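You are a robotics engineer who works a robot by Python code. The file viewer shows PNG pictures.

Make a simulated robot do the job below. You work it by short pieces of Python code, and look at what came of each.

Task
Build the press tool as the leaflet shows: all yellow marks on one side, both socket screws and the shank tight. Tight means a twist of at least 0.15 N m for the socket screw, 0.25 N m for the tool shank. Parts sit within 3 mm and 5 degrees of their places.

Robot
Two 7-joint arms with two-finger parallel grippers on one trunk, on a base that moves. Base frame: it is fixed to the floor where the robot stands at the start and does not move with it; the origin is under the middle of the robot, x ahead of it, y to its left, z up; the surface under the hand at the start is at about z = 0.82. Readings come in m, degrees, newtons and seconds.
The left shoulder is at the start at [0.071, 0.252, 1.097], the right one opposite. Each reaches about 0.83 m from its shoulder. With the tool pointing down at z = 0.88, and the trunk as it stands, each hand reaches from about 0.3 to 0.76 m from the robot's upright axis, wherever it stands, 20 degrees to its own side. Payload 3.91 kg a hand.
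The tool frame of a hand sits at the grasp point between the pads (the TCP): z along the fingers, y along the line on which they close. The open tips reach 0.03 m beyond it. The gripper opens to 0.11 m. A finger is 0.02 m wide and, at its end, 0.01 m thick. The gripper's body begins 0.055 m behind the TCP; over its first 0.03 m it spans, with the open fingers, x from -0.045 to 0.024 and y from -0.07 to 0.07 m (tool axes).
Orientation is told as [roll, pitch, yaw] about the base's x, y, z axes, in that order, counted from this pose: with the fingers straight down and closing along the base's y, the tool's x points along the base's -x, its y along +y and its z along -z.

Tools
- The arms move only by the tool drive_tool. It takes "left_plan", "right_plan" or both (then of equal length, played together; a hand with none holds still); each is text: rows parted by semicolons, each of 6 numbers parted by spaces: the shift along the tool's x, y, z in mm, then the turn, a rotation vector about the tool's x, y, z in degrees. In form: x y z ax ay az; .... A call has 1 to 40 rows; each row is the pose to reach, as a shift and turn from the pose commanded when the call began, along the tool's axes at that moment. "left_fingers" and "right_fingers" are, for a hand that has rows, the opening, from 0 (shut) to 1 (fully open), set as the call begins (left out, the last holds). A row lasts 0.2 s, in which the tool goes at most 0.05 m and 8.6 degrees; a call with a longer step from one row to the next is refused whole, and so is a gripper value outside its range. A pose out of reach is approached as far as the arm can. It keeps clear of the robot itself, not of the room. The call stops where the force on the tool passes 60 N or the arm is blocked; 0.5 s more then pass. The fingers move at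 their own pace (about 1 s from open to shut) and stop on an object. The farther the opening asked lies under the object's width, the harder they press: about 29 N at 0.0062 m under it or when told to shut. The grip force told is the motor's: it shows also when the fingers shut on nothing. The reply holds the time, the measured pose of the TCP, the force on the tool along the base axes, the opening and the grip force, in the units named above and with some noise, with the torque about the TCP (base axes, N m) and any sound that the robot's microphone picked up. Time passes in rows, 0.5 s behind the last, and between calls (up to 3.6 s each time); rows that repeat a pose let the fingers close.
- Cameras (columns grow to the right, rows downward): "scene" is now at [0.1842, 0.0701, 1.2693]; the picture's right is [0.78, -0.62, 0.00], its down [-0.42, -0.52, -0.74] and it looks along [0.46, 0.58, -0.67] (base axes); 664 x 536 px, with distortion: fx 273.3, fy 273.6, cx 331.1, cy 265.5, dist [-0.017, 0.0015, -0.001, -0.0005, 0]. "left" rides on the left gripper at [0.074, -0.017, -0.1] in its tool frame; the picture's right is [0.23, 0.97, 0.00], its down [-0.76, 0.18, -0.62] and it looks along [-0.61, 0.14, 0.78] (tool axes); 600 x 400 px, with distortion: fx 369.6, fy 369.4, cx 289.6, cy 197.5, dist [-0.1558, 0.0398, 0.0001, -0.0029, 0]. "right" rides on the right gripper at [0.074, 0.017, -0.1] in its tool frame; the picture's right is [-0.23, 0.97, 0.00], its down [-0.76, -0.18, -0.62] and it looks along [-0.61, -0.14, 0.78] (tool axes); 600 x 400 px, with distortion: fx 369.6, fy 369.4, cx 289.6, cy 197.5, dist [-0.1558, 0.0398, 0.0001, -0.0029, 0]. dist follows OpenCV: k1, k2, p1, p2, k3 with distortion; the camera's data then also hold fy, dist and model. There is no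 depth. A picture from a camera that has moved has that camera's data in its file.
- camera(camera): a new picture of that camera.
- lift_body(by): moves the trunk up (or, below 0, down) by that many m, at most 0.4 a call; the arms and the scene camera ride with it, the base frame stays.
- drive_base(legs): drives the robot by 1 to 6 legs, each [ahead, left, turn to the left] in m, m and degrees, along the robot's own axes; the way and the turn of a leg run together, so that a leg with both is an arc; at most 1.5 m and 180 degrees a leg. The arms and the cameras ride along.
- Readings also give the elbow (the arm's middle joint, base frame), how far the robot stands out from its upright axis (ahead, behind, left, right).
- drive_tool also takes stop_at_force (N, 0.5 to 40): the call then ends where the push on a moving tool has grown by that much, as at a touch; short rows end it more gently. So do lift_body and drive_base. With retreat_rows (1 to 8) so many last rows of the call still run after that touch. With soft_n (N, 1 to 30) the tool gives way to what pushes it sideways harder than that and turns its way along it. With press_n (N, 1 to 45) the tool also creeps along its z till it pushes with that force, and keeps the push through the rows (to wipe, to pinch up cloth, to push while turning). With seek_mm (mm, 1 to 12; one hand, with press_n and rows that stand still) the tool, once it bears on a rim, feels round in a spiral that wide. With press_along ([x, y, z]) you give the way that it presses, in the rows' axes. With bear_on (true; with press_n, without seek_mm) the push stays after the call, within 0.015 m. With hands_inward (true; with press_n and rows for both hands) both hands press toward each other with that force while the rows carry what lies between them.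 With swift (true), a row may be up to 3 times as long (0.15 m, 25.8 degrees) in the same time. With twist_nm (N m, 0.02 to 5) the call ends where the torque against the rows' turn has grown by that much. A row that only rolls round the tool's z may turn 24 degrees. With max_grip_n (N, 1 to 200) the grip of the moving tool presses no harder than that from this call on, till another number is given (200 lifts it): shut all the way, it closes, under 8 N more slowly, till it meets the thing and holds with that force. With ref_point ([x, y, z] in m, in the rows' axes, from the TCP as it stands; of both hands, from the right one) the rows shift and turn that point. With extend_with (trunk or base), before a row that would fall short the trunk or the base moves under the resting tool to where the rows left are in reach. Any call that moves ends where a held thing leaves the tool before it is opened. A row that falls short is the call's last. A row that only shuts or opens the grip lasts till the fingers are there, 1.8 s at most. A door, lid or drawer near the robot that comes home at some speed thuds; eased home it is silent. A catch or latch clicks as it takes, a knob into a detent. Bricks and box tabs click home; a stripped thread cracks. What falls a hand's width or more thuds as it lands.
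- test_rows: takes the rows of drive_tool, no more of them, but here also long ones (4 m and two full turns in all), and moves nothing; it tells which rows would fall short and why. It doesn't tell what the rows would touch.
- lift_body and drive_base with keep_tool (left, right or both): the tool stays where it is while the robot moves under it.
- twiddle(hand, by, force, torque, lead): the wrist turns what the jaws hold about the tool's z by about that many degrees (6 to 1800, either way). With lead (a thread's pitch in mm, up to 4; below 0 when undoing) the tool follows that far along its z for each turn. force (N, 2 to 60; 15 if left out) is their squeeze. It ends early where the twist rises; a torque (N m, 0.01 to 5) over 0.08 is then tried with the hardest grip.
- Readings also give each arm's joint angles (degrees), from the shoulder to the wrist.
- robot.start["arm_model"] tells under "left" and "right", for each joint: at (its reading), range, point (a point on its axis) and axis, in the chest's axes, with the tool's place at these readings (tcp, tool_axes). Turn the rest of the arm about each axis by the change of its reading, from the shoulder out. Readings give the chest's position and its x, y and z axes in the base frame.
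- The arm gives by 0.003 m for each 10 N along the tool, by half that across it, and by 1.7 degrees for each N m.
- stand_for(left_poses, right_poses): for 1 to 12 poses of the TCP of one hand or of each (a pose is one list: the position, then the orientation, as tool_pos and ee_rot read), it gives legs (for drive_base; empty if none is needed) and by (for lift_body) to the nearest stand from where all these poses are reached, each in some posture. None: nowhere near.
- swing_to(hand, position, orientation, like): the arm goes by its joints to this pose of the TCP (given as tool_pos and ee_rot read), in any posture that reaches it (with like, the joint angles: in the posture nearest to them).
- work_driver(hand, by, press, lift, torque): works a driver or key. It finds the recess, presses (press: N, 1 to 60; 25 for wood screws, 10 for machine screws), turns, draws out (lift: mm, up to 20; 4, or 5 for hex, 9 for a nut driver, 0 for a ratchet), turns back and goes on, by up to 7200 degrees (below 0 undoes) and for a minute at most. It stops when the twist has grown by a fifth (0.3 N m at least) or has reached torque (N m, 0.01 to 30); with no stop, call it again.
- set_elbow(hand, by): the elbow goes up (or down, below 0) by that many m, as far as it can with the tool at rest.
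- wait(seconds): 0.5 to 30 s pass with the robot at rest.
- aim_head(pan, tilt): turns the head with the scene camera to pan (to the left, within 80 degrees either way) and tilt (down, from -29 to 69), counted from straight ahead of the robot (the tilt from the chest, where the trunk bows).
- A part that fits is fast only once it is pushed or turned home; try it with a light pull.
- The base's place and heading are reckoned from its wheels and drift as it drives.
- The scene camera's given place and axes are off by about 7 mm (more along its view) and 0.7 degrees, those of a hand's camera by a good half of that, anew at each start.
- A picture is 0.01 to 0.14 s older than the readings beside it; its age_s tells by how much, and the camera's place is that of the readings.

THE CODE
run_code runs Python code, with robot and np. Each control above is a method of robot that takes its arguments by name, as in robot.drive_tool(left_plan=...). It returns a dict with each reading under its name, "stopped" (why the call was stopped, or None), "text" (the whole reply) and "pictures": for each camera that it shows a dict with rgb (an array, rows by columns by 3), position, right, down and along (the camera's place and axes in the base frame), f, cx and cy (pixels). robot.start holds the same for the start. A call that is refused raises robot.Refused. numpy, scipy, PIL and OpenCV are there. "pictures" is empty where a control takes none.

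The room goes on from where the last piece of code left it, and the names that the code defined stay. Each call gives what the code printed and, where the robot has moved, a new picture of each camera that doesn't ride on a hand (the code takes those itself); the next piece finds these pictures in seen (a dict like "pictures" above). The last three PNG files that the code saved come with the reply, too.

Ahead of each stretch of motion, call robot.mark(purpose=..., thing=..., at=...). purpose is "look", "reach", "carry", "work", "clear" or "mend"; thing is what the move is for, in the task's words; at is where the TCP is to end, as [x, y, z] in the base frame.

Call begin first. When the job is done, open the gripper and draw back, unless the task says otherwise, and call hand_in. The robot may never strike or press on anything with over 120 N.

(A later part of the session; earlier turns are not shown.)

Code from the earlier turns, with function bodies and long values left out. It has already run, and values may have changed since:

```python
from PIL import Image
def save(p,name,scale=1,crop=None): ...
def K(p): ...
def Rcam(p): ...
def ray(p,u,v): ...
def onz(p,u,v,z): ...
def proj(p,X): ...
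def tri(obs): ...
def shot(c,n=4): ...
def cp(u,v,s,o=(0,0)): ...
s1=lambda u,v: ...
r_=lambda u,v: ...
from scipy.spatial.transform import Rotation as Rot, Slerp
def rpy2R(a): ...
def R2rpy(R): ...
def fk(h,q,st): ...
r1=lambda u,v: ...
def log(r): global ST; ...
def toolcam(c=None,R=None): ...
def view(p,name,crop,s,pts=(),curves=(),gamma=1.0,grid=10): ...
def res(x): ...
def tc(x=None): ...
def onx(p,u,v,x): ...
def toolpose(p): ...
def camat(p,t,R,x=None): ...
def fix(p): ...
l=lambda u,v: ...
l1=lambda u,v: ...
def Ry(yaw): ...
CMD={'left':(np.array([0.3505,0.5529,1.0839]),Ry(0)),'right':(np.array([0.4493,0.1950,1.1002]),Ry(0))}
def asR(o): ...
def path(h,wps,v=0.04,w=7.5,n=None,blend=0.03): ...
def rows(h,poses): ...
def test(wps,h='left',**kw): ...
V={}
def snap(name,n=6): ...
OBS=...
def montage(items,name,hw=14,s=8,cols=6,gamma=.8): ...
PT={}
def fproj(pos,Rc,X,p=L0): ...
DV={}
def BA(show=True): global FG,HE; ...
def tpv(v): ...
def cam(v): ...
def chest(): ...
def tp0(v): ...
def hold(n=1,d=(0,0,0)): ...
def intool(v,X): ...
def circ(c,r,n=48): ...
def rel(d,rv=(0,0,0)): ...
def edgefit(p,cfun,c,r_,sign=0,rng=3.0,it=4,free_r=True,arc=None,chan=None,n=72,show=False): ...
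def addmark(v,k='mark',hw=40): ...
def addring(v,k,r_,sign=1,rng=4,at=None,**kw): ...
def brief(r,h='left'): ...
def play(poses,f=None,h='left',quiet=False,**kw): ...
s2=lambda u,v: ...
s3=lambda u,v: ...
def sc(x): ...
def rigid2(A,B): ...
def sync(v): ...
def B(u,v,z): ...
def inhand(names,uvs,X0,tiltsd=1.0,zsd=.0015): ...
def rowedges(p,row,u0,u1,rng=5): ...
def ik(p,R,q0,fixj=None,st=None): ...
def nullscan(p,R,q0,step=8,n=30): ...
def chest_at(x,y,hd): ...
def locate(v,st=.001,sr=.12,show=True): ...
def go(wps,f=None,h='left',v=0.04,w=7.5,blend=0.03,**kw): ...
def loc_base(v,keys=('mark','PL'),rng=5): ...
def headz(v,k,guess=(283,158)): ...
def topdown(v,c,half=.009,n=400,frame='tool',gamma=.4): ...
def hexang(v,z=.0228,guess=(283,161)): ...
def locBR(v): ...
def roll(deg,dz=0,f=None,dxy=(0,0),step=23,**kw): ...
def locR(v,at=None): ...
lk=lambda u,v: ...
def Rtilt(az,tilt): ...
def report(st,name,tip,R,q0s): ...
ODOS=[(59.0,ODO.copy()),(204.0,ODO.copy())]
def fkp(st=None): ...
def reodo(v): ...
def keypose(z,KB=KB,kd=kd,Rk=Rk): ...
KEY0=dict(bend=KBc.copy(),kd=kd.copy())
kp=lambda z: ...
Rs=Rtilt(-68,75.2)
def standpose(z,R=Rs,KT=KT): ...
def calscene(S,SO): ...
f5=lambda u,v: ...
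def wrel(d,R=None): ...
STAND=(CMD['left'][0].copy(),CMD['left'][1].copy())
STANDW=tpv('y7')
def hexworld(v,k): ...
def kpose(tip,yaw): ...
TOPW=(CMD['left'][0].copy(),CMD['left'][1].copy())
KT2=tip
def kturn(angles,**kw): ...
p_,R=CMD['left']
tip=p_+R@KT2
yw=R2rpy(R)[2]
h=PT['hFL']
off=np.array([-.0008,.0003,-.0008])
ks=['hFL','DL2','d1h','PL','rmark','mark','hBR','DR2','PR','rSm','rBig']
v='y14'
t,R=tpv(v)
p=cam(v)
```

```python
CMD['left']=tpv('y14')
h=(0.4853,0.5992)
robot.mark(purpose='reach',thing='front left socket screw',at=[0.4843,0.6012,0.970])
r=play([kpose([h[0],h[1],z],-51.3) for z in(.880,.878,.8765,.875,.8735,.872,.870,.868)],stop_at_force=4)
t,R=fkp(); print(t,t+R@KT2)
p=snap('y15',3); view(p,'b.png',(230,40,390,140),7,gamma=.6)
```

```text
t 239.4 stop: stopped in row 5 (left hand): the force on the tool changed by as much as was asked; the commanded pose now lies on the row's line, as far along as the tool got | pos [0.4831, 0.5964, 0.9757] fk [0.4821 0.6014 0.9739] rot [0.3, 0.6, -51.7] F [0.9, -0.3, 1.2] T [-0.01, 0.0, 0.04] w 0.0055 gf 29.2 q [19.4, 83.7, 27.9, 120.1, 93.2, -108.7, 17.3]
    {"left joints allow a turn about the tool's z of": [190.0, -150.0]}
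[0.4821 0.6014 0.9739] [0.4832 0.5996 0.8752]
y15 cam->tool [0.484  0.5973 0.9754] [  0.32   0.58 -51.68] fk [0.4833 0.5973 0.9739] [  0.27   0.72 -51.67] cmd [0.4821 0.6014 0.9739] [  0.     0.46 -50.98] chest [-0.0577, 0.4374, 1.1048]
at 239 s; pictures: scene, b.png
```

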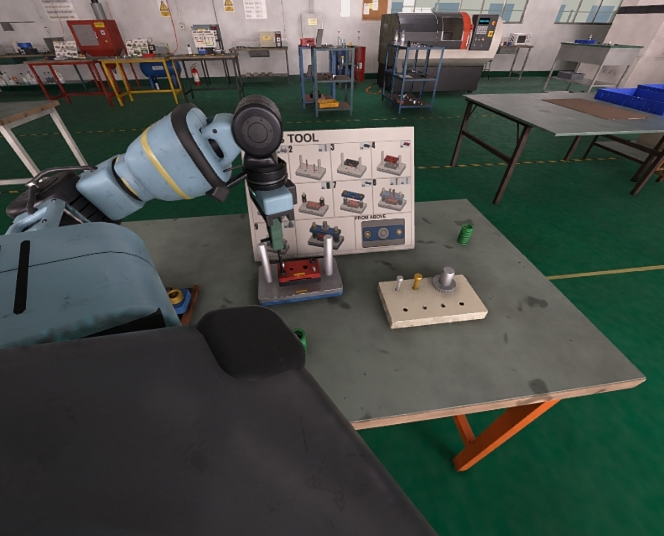

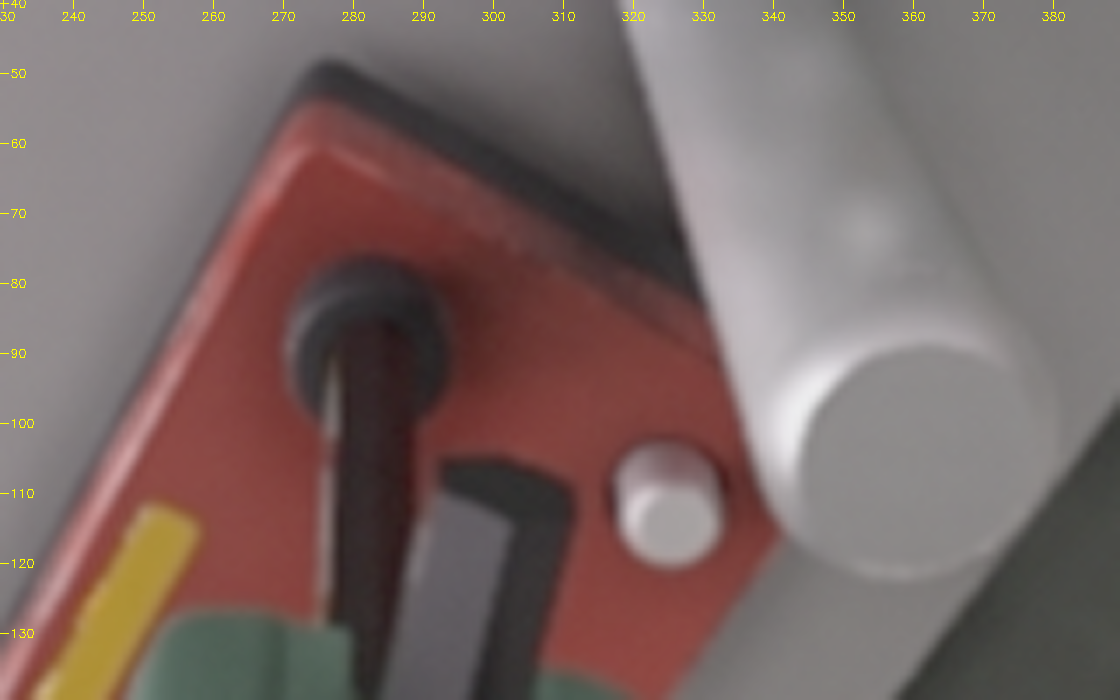

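```python
v='y15'
OBS[v]={'hFL':cp(370,352,7,(230,40)),'DL2':cp(672,523,7,(230,40))}
addring(v,'PL',.0065,sign=0,at=cp(918,462,7,(230,40)),rng=2)
addmark(v,'mark',22)
locate(v)
t,R=tpv(v); print(t,R2rpy(R),'tip',t+R@KT2)
p=cam(v)
print(onz(p,*OBS[v]['hFL'],.877), proj(p,t+R@KT2))
a=view(p,None,(262,68,304,110),14,curves=[proj(p,circ(PT['hFL'],.0065))],pts=[proj(p,t+R@KT2)[0]],gamma=.45)
b=view(cam('y14'),None,(260,62,302,104),14,gamma=.45)
Image.fromarray(np.hstack([a,b])).save('b.png')
print([k for k in V if k.startswith('y')])
```

```text
y15 PL [361.35 106.  ] r 6.6 e 0.38
y15 mark [212.42  91.81]
locate y15 [ 1.85 -0.15  0.85] [-0.1  -0.12 -0.06] {'hFL': [0.1, 1.9], 'DL2': [0.3, 0.3], 'PL': [0.1, -0.7], 'mark': [-0.4, -1.1]}
[0.4839 0.6013 0.9747] [  0.2936   0.5686 -51.0438] tip [0.4853 0.5993 0.8761]
[0.4848 0.5997 0.877 ] [[282.3909  90.4016]]
['y0', 'y1', 'y2', 'y3', 'y4', 'y5', 'y6', 'y7', 'y8', 'y9', 'y10', 'y11', 'y12', 'y13', 'y14', 'y15']
at 239 s; pictures: b.png
```

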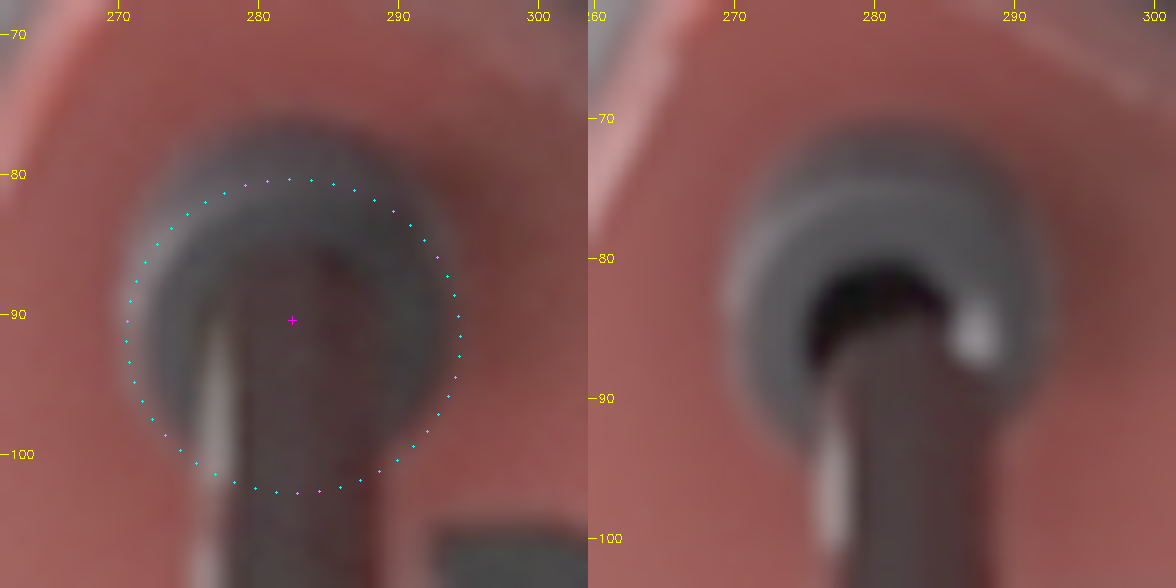

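```python
CMD['left']=tpv('y15')
robot.mark(purpose='work',thing='front left socket screw',at=[0.4843,0.6008,0.970])
p0,R0=CMD['left']; tip=p0+R0@KT2+np.array([.00045,-.00055,0]); ps=[]
for a in (0,0,-2,-4,-2,0,2,4):
    Rn=Rot.from_euler('z',-a,degrees=True).as_matrix()@R0; ps.append((tip-Rn@KT2,Rn))
r=play(ps,press_n=5,twist_nm=0.15)
t,R=fkp(); print(t,t+R@KT2)
p=snap('y16',3); view(p,'b.png',(230,40,390,140),7,gamma=.6)
```

```text
t 241.3 stop: None | pos [0.4841, 0.5975, 0.9705] fk [0.4829 0.6014 0.9695] rot [0.0, 0.1, -55.3] F [0.4, 0.4, 5.1] T [0.04, -0.04, 0.06] w 0.0055 gf 28.8 q [19.4, 82.6, 27.8, 120.2, 92.2, -108.5, 13.1]
    {"left joints allow a turn about the tool's z of": [180.0, -150.0]}
[0.4829 0.6014 0.9695] [0.4843 0.5985 0.8709]
y16 cam->tool [0.4842 0.5982 0.9695] [ -0.05   0.19 -55.37] fk [0.4841 0.5972 0.9695] [  0.07   0.13 -55.46] cmd [0.4829 0.6014 0.9695] [  0.29   0.57 -54.78] chest [-0.0581, 0.4374, 1.1049]
at 241 s; pictures: scene, b.png
```

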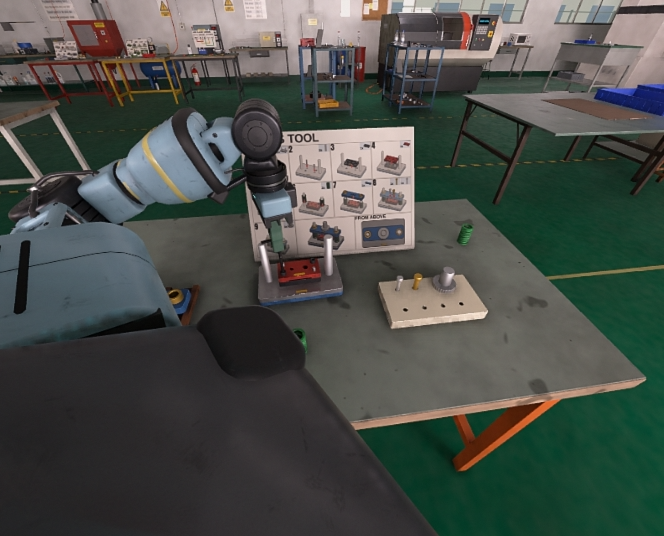

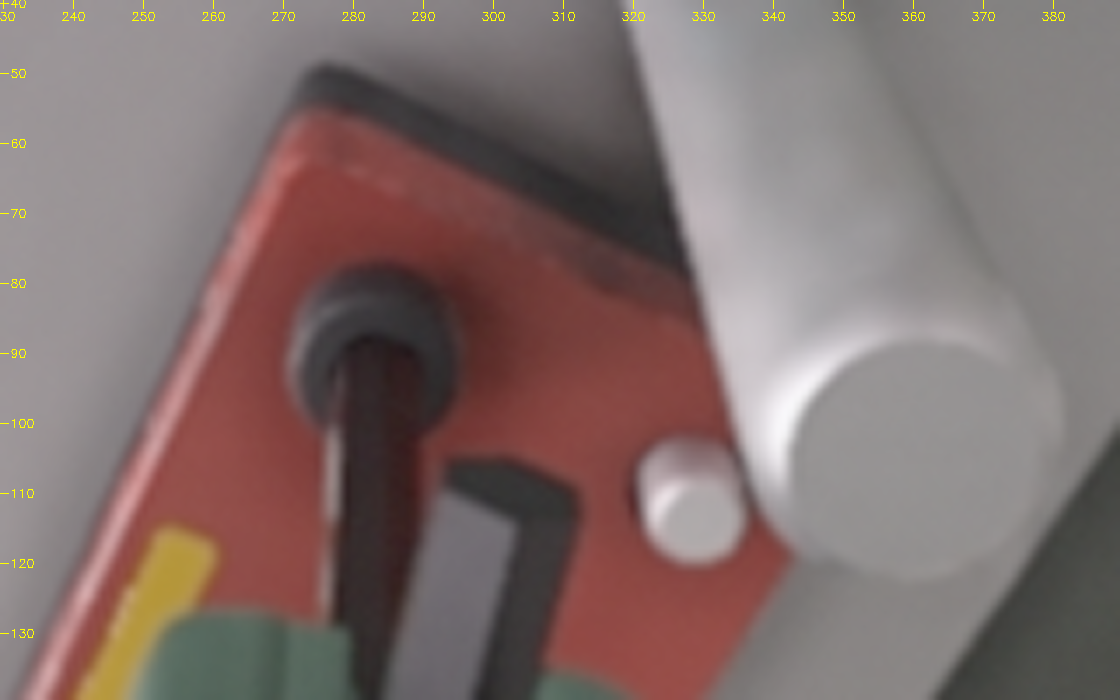

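```python
r=kturn(np.arange(2,62,2.),twist_nm=0.22)
print(r['text'])
```

```text
t 242.7 stop: stopped in row 4 (left hand): the torque grew by the amount asked; the commanded pose is now the measured one | pos [0.4843, 0.5979, 0.9704] fk [0.4831 0.6017 0.9693] rot [0.4, 0.1, -61.1] F [0.5, -0.1, 0.1] T [0.02, -0.04, 0.1] w 0.0056 gf 28.9 q [19.5, 82.5, 27.8, 120.4, 91.9, -108.7, 7.7]
    {"left joints allow a turn about the tool's z of": [180.0, -160.0]}
clock: 242.7
left_tool_pos: [0.4843, 0.5979, 0.9704]
left_ee_rot: [0.4, 0.1, -61.1]
left_force: [0.5, -0.1, 0.1]
left_torque: [0.02, -0.04, 0.1]
left_grip_width: 0.0056
left_finger_force: 28.9
left_joint angles: [19.5, 82.5, 27.8, 120.4, 91.9, -108.7, 7.7]
left_elbow: [0.351, 0.8588, 1.0629]
right_tool_pos: [0.0159, 0.02, 1.1006]
right_ee_rot: [0.1, 0.0, -40.5]
right_force: [0.6, 0.2, 0.2]
right_torque: [0.05, 0.0, 0.02]
right_grip_width: 0.1099
right_finger_force: 0.2
right_joint angles: [143.5, 59.6, -79.5, 121.7, 117.4, -108.9, 67.8]
right_elbow: [-0.2545, -0.0888, 1.181]
left joints allow a turn about the tool's z of: [180.0, -160.0]
trunk travel left (down, up): [-0.36, 0.154]
robot x, y, heading: [-0.1003, 0.4702, -40.5]
stands out: [0.428, 0.304, 0.653, 0.593]
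chest position: [-0.0577, 0.4374, 1.1048]
chest axes: [[0.6583, -0.5618, -0.501], [0.6492, 0.7606, 0.0], [0.3811, -0.3253, 0.8654]]
head pan, tilt: [51.4, 42.1]
stopped in row 4 (left hand): the torque grew by the amount asked; the commanded pose is now the measured one
at 243 s; pictures: scene
```

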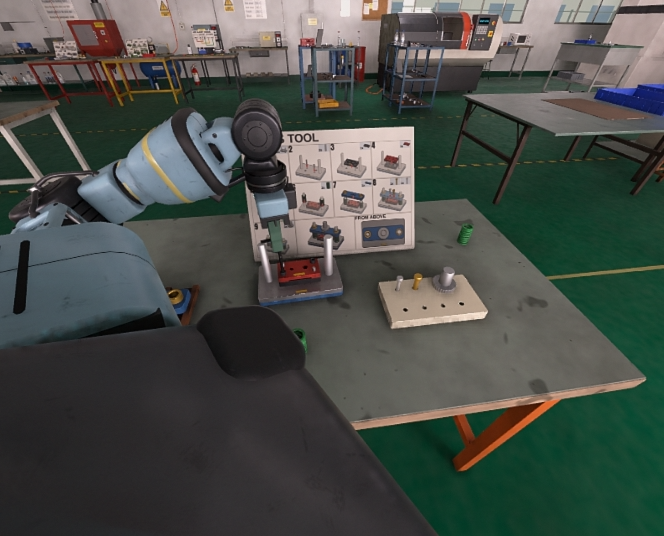

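```python
r=kturn([1,2,3])
print(TOPW, STANDW, STAND, KEY0, ODOS)
for v in ['y3','y4','y5','y6','y7','y8','y9']:
    t,R=tpv(v); print(v,V[v]['st']['clock'],t,R2rpy(R).round(1),V[v]['st']['left_grip_width'],V[v]['st']['left_joint angles'], v in DV)
```

```text
t 243.6 stop: None | pos [0.4845, 0.598, 0.9704] fk [0.4835 0.602  0.9693] rot [0.5, 0.3, -63.8] F [-0.2, -0.4, 0.0] T [0.05, -0.1, 0.28] w 0.0055 gf 28.9 q [19.5, 82.6, 27.7, 120.3, 91.9, -108.7, 4.9]
    {"left joints allow a turn about the tool's z of": [170.0, -160.0]}
(array([0.4635, 0.3367, 0.9239]), array([[ 0.9252,  0.3794, -0.0084],
       [ 0.3794, -0.9252, -0.002 ],
       [-0.0086, -0.0012, -1.    ]])) (array([0.4488, 0.3607, 0.8957]), array([[ 0.0912, -0.9249,  0.3693],
       [-0.2377, -0.3803, -0.8938],
       [ 0.9671, -0.0063, -0.2545]])) (array([0.4478, 0.3636, 0.896 ]), array([[ 0.0957, -0.9272,  0.3622],
       [-0.2368, -0.3746, -0.8964],
       [ 0.9668,  0.    , -0.2554]])) {'bend': array([0.606 , 0.8964, 0.827 ]), 'kd': array([0.7284, 0.6852, 0.    ]), 'pose': (array([0.5902, 0.8825, 0.8517]), array([[ 0.7039,  0.6848, -0.1886],
       [ 0.6615, -0.7287, -0.1773],
       [-0.2588, -0.    , -0.9659]]))} [(59.0, array([-0.0023,  0.0032, -0.002 ])), (204.0, array([0.0009, 0.0042, 0.0119]))]
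y3 210.4 [0.5915 0.8828 0.8527] [   0.3  -14.8 -136.5] 0.0061 [-45.6, 82.4, 66.7, 57.0, 103.6, -92.1, -137.7] False
y4 212.2 [0.5295 0.8535 0.9619] [   0.2    0.  -144.5] 0.0061 [-41.5, 66.0, 90.2, 95.3, 84.0, -107.4, -124.3] False
y5 217.4 [0.4528 0.3565 0.9278] [ -1.2  75.3 111.1] 0.0061 [-53.3, 99.3, 56.4, 134.9, -24.4, -28.4, -76.2] True
y6 220.2 [0.4501 0.363  0.896 ] [ -1.5  75.3 110.9] 0.0061 [-48.9, 102.8, 44.3, 132.4, -39.0, -32.2, -63.1] False
y7 220.9 [0.4488 0.3607 0.8957] [ -1.4  75.3 111. ] 0.0331 [-48.9, 102.8, 44.3, 132.4, -39.0, -32.2, -63.2] True
y8 225.5 [0.4637 0.3363 0.9239] [  -0.1   -0.5 -157.7] 0.0331 [-27.8, 138.7, 48.1, 102.7, 110.9, -67.3, -69.5] True
y9 226.3 [0.4638 0.3367 0.9239] [  -0.    -0.3 -157.7] 0.0056 [-27.7, 138.7, 48.1, 102.7, 110.9, -67.4, -69.6] False
at 244 s; pictures: scene
```

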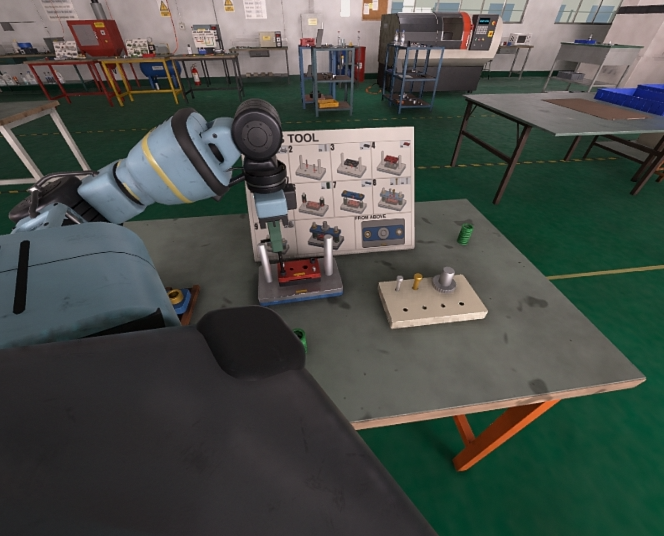

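```python
p0,R0=CMD['left']; tip=p0+R0@KT2; ps=[]
for a,dz in ((-3,0),(-5.5,0),(-5.5,.003),(-5.5,.008)):
    Rn=Rot.from_euler('z',-a,degrees=True).as_matrix()@R0; ps.append((tip+[0,0,dz]-Rn@KT2,Rn))
old=CMD['left']; CMD['left']=ps[-1]
d=PT['d1h']; tgt=kpose([d[0]-DV['y8'][0],d[1]-DV['y8'][1],0.849],-158)
ps+=path('left',[(ps[-1][0]+[0,0,.03],ps[-1][1]),kpose([0.462,0.37,0.895],-150),tgt],blend=.02)
CMD['left']=old
print(len(ps),DV['y8']); print(robot.test_rows(left_plan=rows('left',ps))['text'])
robot.mark(purpose='carry',thing='hex key',at=list(tgt[0]))
r=play(ps)
p=snap('y17',5); v='y17'; p=cam(v)
ks=['d1h','d2h','gold','silver','shank','dotB']
t,R=tpv(v)
view(p,'a.png',(0,0,600,400),2.5,pts=[proj(p,PT[k])[0] for k in ks]+[proj(p,t+R@KT2)[0]],grid=20)
view(p,'b.png',(240,50,380,130),8,pts=[proj(p,PT[k])[0] for k in ks]+[proj(p,t+R@KT2)[0]],grid=10)
```

```text
21 [-0.     -0.0002  0.0008  0.0001  0.0022 -0.0026]
every row is in reach
t 248.2 stop: None | pos [0.4577, 0.3325, 0.9493] fk [0.4592 0.3354 0.9492] rot [0.6, 0.1, -158.8] F [-0.1, 0.8, -0.5] T [0.02, -0.02, 0.01] w 0.0055 gf 29.3 q [-24.6, 138.5, 49.2, 103.6, 112.3, -69.8, -69.5]
    {"left joints allow a turn about the tool's z of": [100.0, -240.0]}
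y17 cam->tool [0.4573 0.3321 0.95  ] [   0.58    0.1  -158.83] fk [0.4572 0.3315 0.9492] [   0.58    0.24 -158.8 ] cmd [0.4612 0.3349 0.9476] [   0.      0.46 -158.  ] chest [-0.0577, 0.4376, 1.1052]
at 248 s; pictures: scene, a.png, b.png
```

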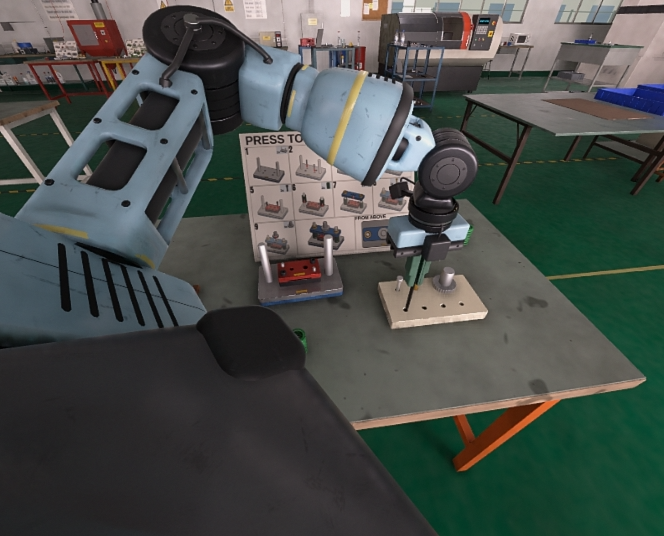

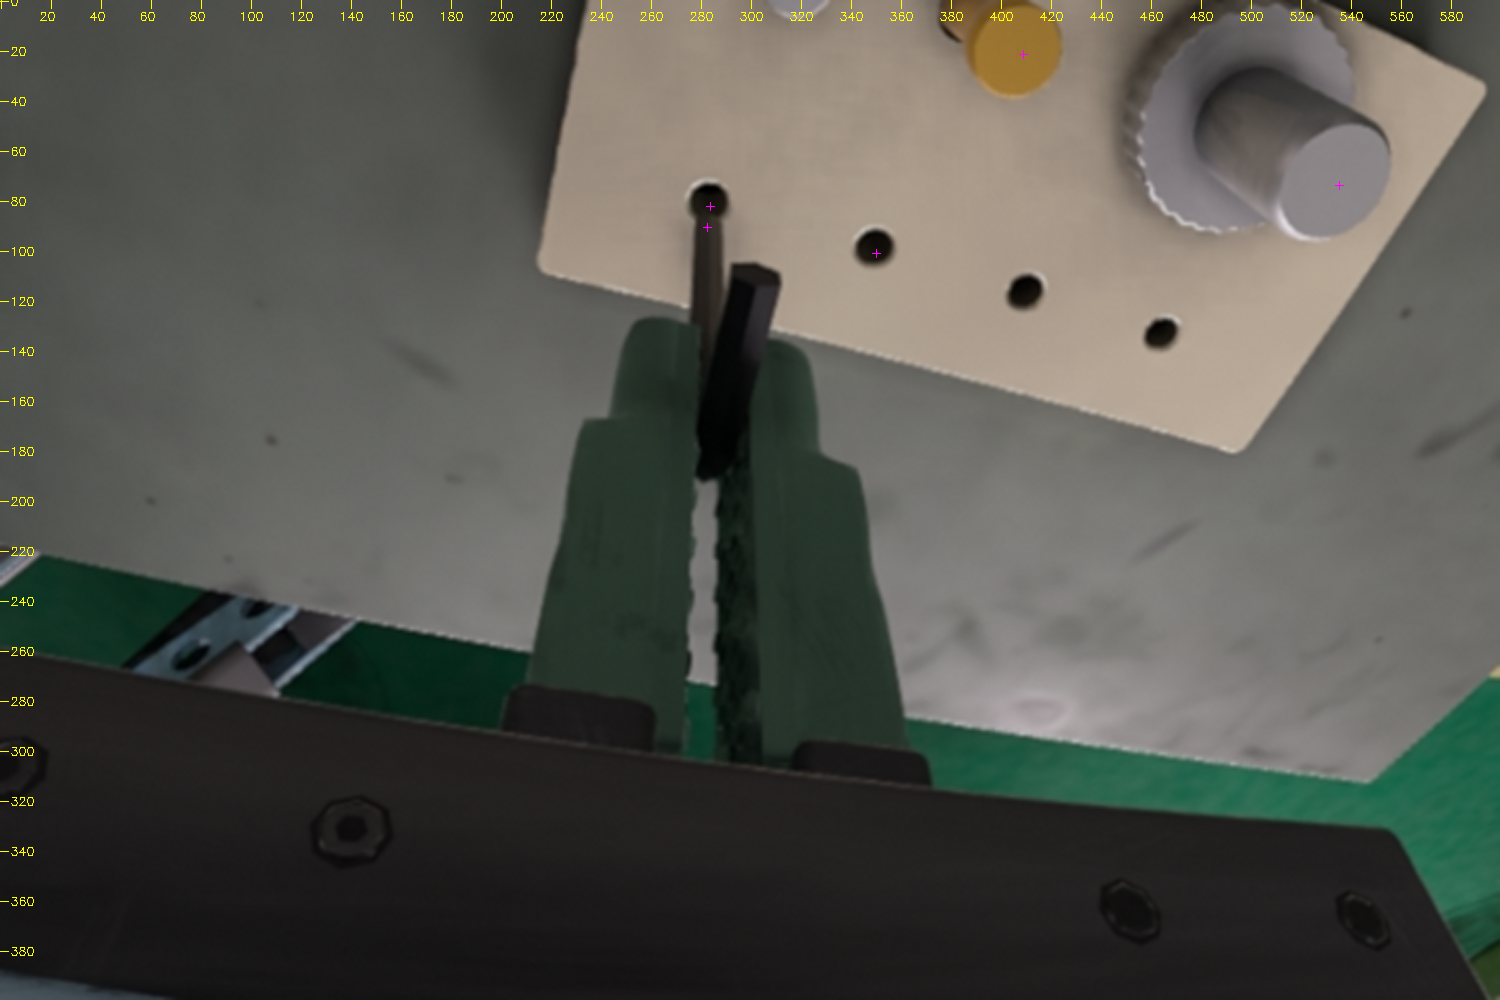

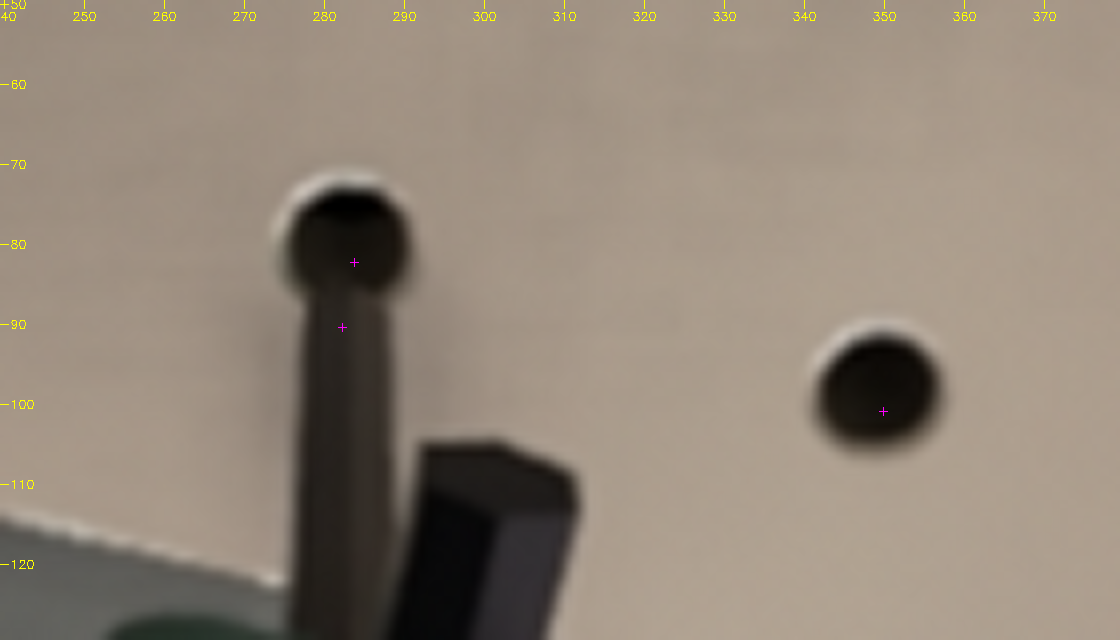

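```python
v='y17'
addring(v,'d1h',.0042,sign=0,at=cp(348,246,8,(240,50)),rng=2)
addring(v,'d2h',.0042,sign=0,at=cp(878,394,8,(240,50)),rng=2)
addring(v,'shank',.009,sign=0,at=cp(1335,180,2.5),rng=2)
locate(v)
t,R=tpv(v); p=cam(v); h=onz(p,*OBS[v]['d1h'],.8432); print(t,R2rpy(R),'tip',t+R@KT2,'hole',h)
```

```text
y17 d1h [283.11  80.17] r 4.25 e 0.1
y17 d2h [349.27  98.46] r 4.34 e 0.1
y17 shank [533.35  71.26] r 10.43 e 0.19
locate y17 [-0.42 -0.72  1.21] [-0.05  0.01 -0.  ] {'d1h': [-0.0, -0.0], 'd2h': [-0.3, 0.3], 'shank': [0.3, -0.0]}
[0.4587 0.3346 0.9504] [   0.6204    0.2139 -158.1201] tip [0.4561 0.3332 0.8518] hole [0.4585 0.3343 0.8432]
at 248 s; pictures: none, as the robot has not moved
```

```python
CMD['left']=tpv('y17')
h=(0.4582,0.3342)
robot.mark(purpose='carry',thing='hex key',at=[0.461,0.335,0.924])
r=play([kpose([h[0],h[1],z],-158) for z in(.8485,.845,.842,.838,.833,.829,.826,.8235)],stop_at_force=4)
t,R=fkp(); print(t,t+R@KT2)
```

```text
t 250.6 stop: stopped in row 8 (left hand): the force on the tool changed by as much as was asked; the commanded pose now lies on the row's line, as far along as the tool got | pos [0.4614, 0.3309, 0.9236] fk [0.4629 0.3348 0.9226] rot [-0.3, 0.7, -158.9] F [-1.0, 0.0, 0.1] T [-0.03, 0.02, -0.01] w 0.0055 gf 29.3 q [-29.8, 138.0, 51.6, 102.9, 108.1, -70.1, -68.1]
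    {"left joints allow a turn about the tool's z of": [100.0, -240.0]}
[0.4629 0.3348 0.9226] [0.4607 0.3353 0.824 ]
at 251 s; pictures: scene
```

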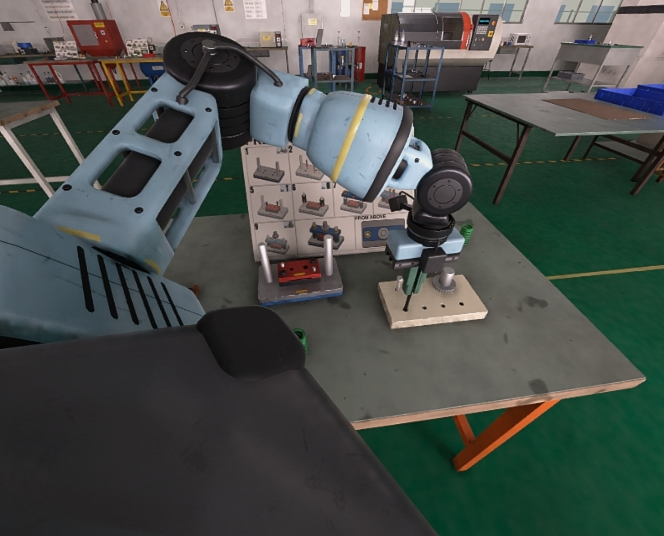

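```python
p0,R0=CMD['left']
print(tp0('y6')[0],R2rpy(tp0('y6')[1]),V['y6']['cmd'][0],R2rpy(V['y6']['cmd'][1]))
S=(tp0('y6')[0],Rs); back=np.array([np.cos(np.radians(112)),np.sin(np.radians(112)),0])
ps=hold(2)+path('left',[([p0[0],p0[1],0.99],R0),([0.44,0.378,0.96],Rtilt(-66,66)),(S[0]+back*.025,Rs),S],blend=.02)
print(len(ps)); print(robot.test_rows(left_plan=rows('left',ps))['text'])
# clearance of fingers to the standing key
d=PT['d1h']; key=[np.array([d[0]+.002,d[1]+.001,z]) for z in np.arange(.843,.92,.003)]+[np.array([d[0]+.002+s*.927,d[1]+.001+s*.375,.917]) for s in np.arange(0,.036,.003)]
def fingerdist(pose,pts,w):
    p,R=pose; L=(np.array(pts)-p)@R; best=1
    for (x0,x1,y0,y1,z0,z1) in [(-.01,.01,w/2,w/2+.0095,0,.03),(-.012,.012,w/2,w/2+.0145,-.041,.002),(-.02,.02,0,w/2+.03,-.055,-.041),(-.045,.024,0,.07,-.12,-.055),(.024,.10,0,.045,-.13,-.085)]:
        Q=np.c_[L[:,0],np.abs(L[:,1]),L[:,2]]; D=np.maximum(np.maximum([x0,y0,z0]-Q,Q-[x1,y1,z1]),0); best=min(best,np.linalg.norm(D,axis=1).min())
    return best
print([round(fingerdist(q,key,.033)*1e3,1) for q in ps])
```

```text
[0.4501 0.363  0.896 ] [ -1.4547  75.2855 110.8947] [0.4478 0.3636 0.896 ] [  0.   75.2 112. ]
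22
every row is in reach
[np.float64(15.2), np.float64(15.2), np.float64(15.2), np.float64(20.5), np.float64(37.6), np.float64(38.5), np.float64(38.1), np.float64(37.3), np.float64(36.5), np.float64(35.1), np.float64(33.7), np.float64(32.7), np.float64(32.0), np.float64(31.7), np.float64(31.6), np.float64(31.2), np.float64(30.4), np.float64(29.3), np.float64(27.5), np.float64(21.1), np.float64(17.6), np.float64(15.7)]
at 251 s; pictures: scene
```

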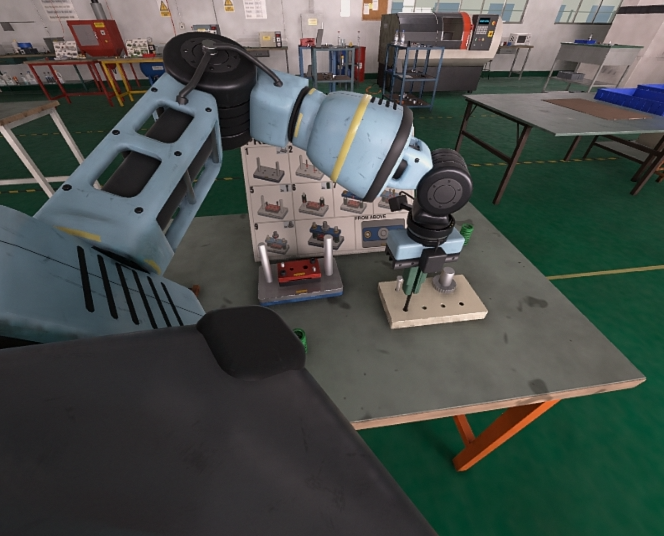

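```python
ww=[([p0[0],p0[1],0.99],R0),([0.44,0.378,0.96],Rtilt(-66,66)),(S[0]+back*.025,Rs),S,(S[0]+[0,0,.05],Rs),([0.47,0.46,1.04],Rtilt(-70,48)),([0.475,0.69,1.035],Rtilt(-20,8)),([0.53,0.8525,0.96],Rtilt(35,0)),KEY0['pose']]
tt=robot.test_rows(left_plan=rows('left',[(np.array(a),b) for a,b in ww]))['text']; print(tt)
if 'every row is in reach' in tt:
    robot.mark(purpose='reach',thing='hex key',at=list(S[0]))
    r=play(ps,f=0.3)
    p=snap('y18',4)
    Image.fromarray(np.hstack([view(cam('y18'),None,(150,0,450,400),2.5,grid=20,gamma=.7),view(cam('y7'),None,(150,0,450,400),2.5,grid=20,gamma=.7)])).save('a.png')
```

```text
every row is in reach
t 255.7 stop: None | pos [0.4486, 0.3586, 0.8948] fk [0.4493 0.3615 0.8942] rot [-0.7, 74.9, 110.5] F [-0.4, -0.2, -0.7] T [-0.01, 0.0, -0.04] w 0.0337 gf 0.0 q [-47.9, 102.9, 43.6, 132.2, -38.5, -31.4, -63.0]
    {"left joints allow a turn about the tool's z of": [150.0, -240.0]}
y18 cam->tool [0.4494 0.3572 0.8949] [ -0.69  75.01 110.64] fk [0.4476 0.3578 0.8942] [ -0.47  74.86 110.83] cmd [0.4501 0.363  0.896 ] [  0.   75.2 112. ] chest [-0.0577, 0.4373, 1.1048]
at 256 s; pictures: scene, a.png
```

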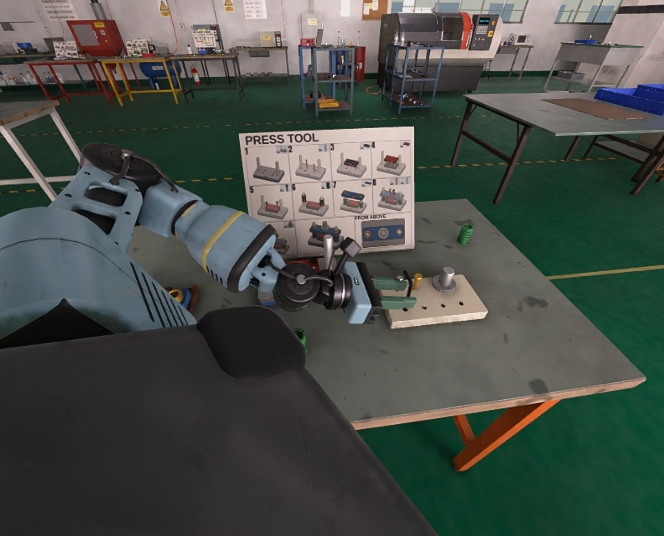

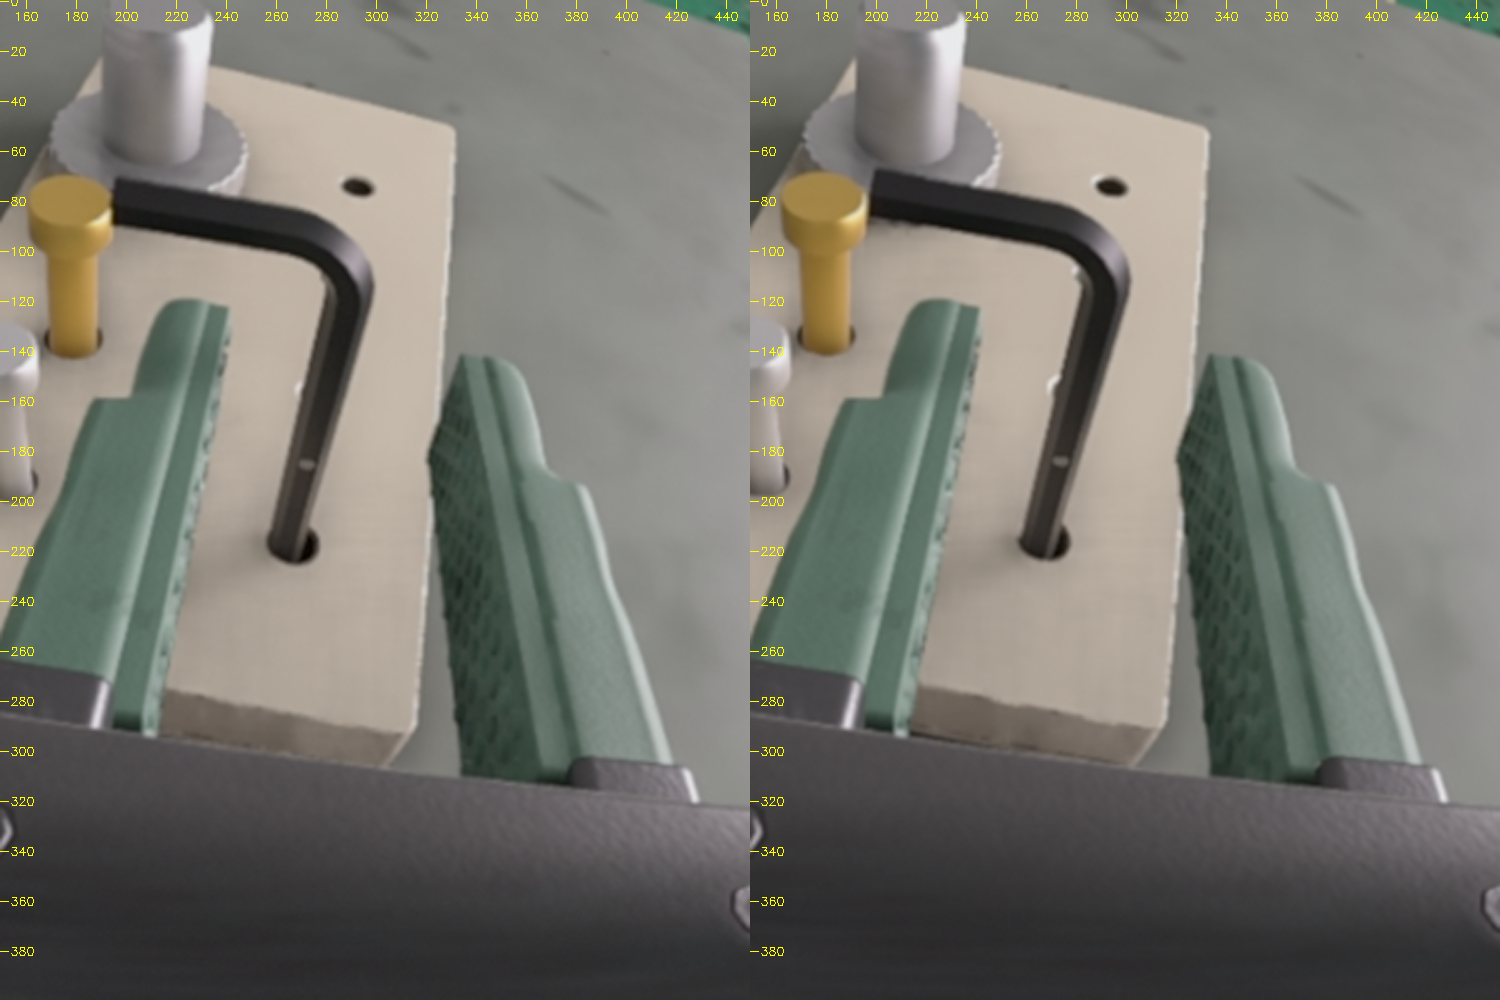

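```python
r=play(hold(1),f=0)
p=snap('y19',3)
if 0.004<r['left_grip_width']<0.008:
    p0,R0=CMD['left']; K=KEY0['pose']
    robot.mark(purpose='carry',thing='hex key',at=list(K[0]))
    ps=[(p0+[0,0,z],R0) for z in (.004,.012,.025)]
    old=CMD['left']; CMD['left']=ps[-1]
    ps+=path('left',[(p0+[0,0,.06],R0),([0.47,0.46,1.04],Rtilt(-70,48)),([0.475,0.69,1.035],Rtilt(-20,8)),([0.53,0.8525,0.96],Rtilt(35,0)),(K[0]+[0,0,.012],K[1])],blend=.05,v=.046,w=8.2)
    CMD['left']=old
    tt=robot.test_rows(left_plan=rows('left',ps))['text']; print(len(ps),tt)
    if 'every row is in reach' in tt:
        r=play(ps)
        p=snap('y20',3)
        Image.fromarray(np.vstack([np.hstack([view(cam(v),None,(0,0,600,400),1.3,grid=0,gamma=.7) for v in vs]) for vs in (('y19','y6'),('y20','y3'))])).save('a.png')
```

```text
t 256.5 stop: None | pos [0.4486, 0.3589, 0.895] fk [0.4499 0.3619 0.895 ] rot [-0.8, 74.9, 110.5] F [0.6, 0.4, 0.0] T [-0.02, -0.01, 0.0] w 0.0062 gf 29.1 q [-47.8, 102.8, 43.6, 132.2, -38.5, -31.4, -63.1]
    {'left_mean force': [0.29, -0.19, 0.28], 'right_mean force': [-0.09, -0.33, 0.09], "left joints allow a turn about the tool's z of": [150.0, -240.0]}
y19 cam->tool [0.4494 0.3574 0.895 ] [ -0.73  75.03 110.63] fk [0.4482 0.3581 0.895 ] [ -0.94  74.96 110.44] cmd [0.4501 0.363  0.896 ] [  0.   75.2 112. ] chest [-0.0577, 0.4374, 1.1048]
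27 every row is in reach
t 263.0 stop: None | pos [0.5942, 0.8774, 0.8677] fk [0.5904 0.8841 0.8661] rot [0.0, -14.6, -136.9] F [-0.7, 0.3, -0.6] T [-0.01, 0.06, 0.0] w 0.0062 gf 29.7 q [-42.8, 81.6, 68.7, 57.9, 100.3, -95.6, -136.6]
    {"left joints allow a turn about the tool's z of": [30.0, -310.0]}
y20 cam->tool [0.5948 0.8783 0.8668] [   0.01  -14.57 -136.95] fk [0.595  0.8786 0.8661] [  -0.01  -14.63 -137.06] cmd [0.5902 0.8825 0.8637] [   0.    -15.   -136.78] chest [-0.0564, 0.4385, 1.1035]
at 263 s; pictures: scene, a.png
```

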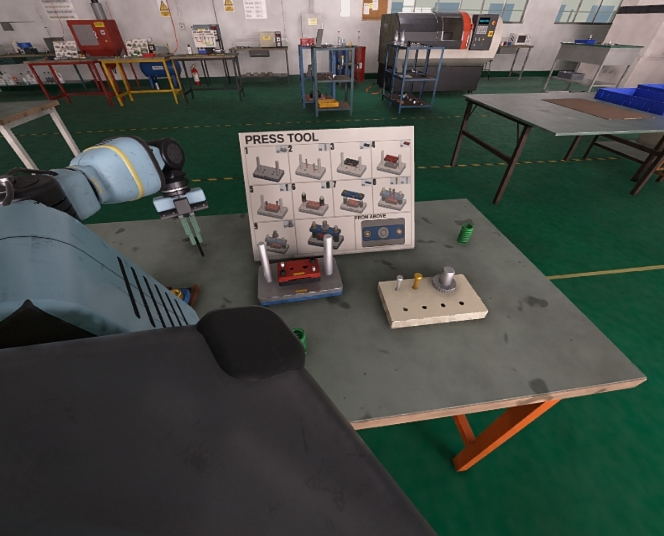

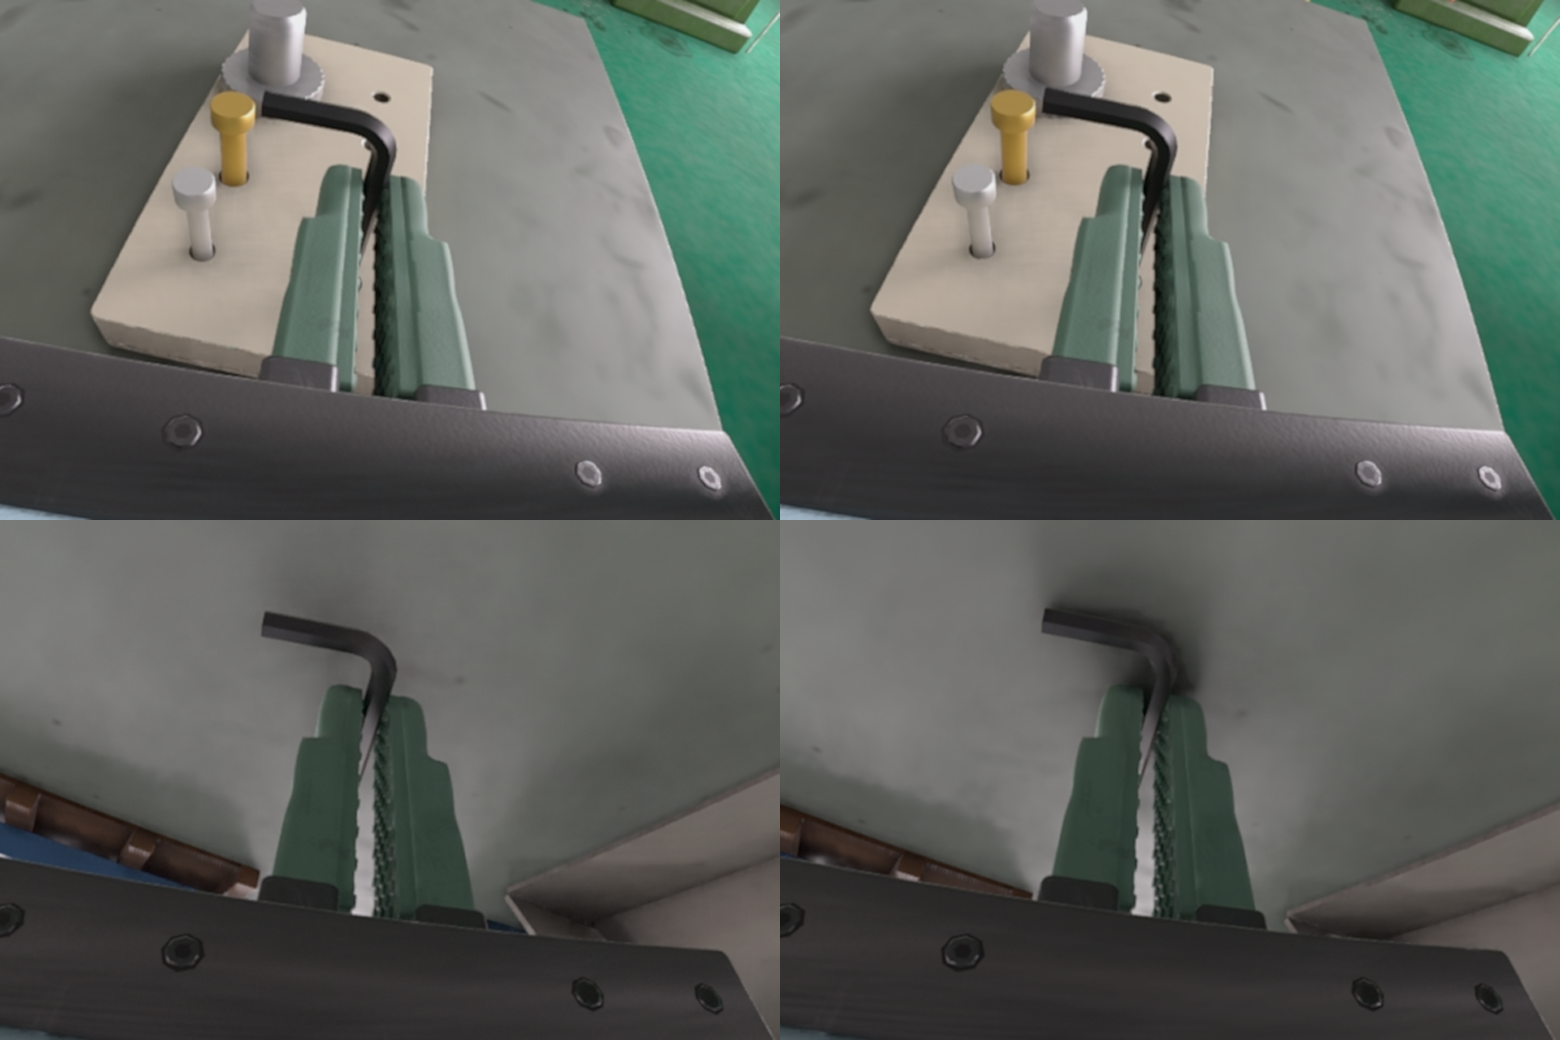

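```python
K=KEY0['pose']
r=play([(K[0]+[0,0,z],K[1]) for z in (.007,.003,.001,-.001,-.003,-.005)],stop_at_force=3)
p=snap('y21',3)
Image.fromarray(np.hstack([view(cam(v),None,(0,0,600,400),1.3,grid=0,gamma=.7) for v in ('y21','y3')])).save('a.png')
def sprpose(c,R,depth=.014): return (np.array(c)-R@[0,0,.03-depth],R)
for az,tl in ((160,12),(160,8),(160,5),(160,0),(180,10),(140,10)):
    R=Rtilt(az,tl); g=sprpose(PT['spr1'],R); pl=sprpose([PT['PL'][0],PT['PL'][1],.945+.048+.01],R)
    ww=[(CMD['left'][0]+[0,0,.03],K[1]),(np.array([.42,.72,.99]),Ry(-70)),(g[0]+[0,0,.05],R),g,(g[0]+[0,0,.05],R),(pl[0]+[-.06,-.04,0],R),pl,(pl[0]-[0,0,.112],R)]
    print(az,tl,robot.test_rows(left_plan=rows('left',ww))['text'])
```

```text
t 265.0 stop: stopped in row 6 (left hand): the force on the tool changed by as much as was asked; the commanded pose now lies on the row's line, as far along as the tool got | pos [0.596, 0.8773, 0.8514] fk [0.5901 0.8841 0.8507] rot [0.0, -14.6, -137.3] F [0.0, 0.4, 0.6] T [0.0, -0.02, 0.02] w 0.0062 gf 29.2 q [-43.2, 82.0, 65.5, 57.4, 102.3, -92.8, -137.5]
    {"left joints allow a turn about the tool's z of": [30.0, -310.0]}
y21 cam->tool [0.5935 0.8778 0.8517] [   0.04  -14.63 -137.23] fk [0.5947 0.8786 0.8507] [  -0.03  -14.63 -137.24] cmd [0.5901 0.8841 0.8507] [   0.    -15.   -136.78] chest [-0.0563, 0.4385, 1.1035]
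160 12 left hand would fall short: row 7 (row 7: joint 6 at its end (1 is at the shoulder); short by 0.045 m and 0.0 degrees; another posture of the arm reaches the last pose; with extend_with the robot looks for a place from which the rows are in reach)
160 8 every row is in reach
160 5 every row is in reach
160 0 left hand would fall short: row 3, 4, 5 (row 3: joint 4 at its end (1 is at the shoulder); short by 0.073 m and 16.0 degrees; another posture of the arm reaches the last pose; with extend_with the robot looks for a place from which the rows are in reach)
180 10 every row is in reach
140 10 every row is in reach
at 265 s; pictures: scene, a.png
```

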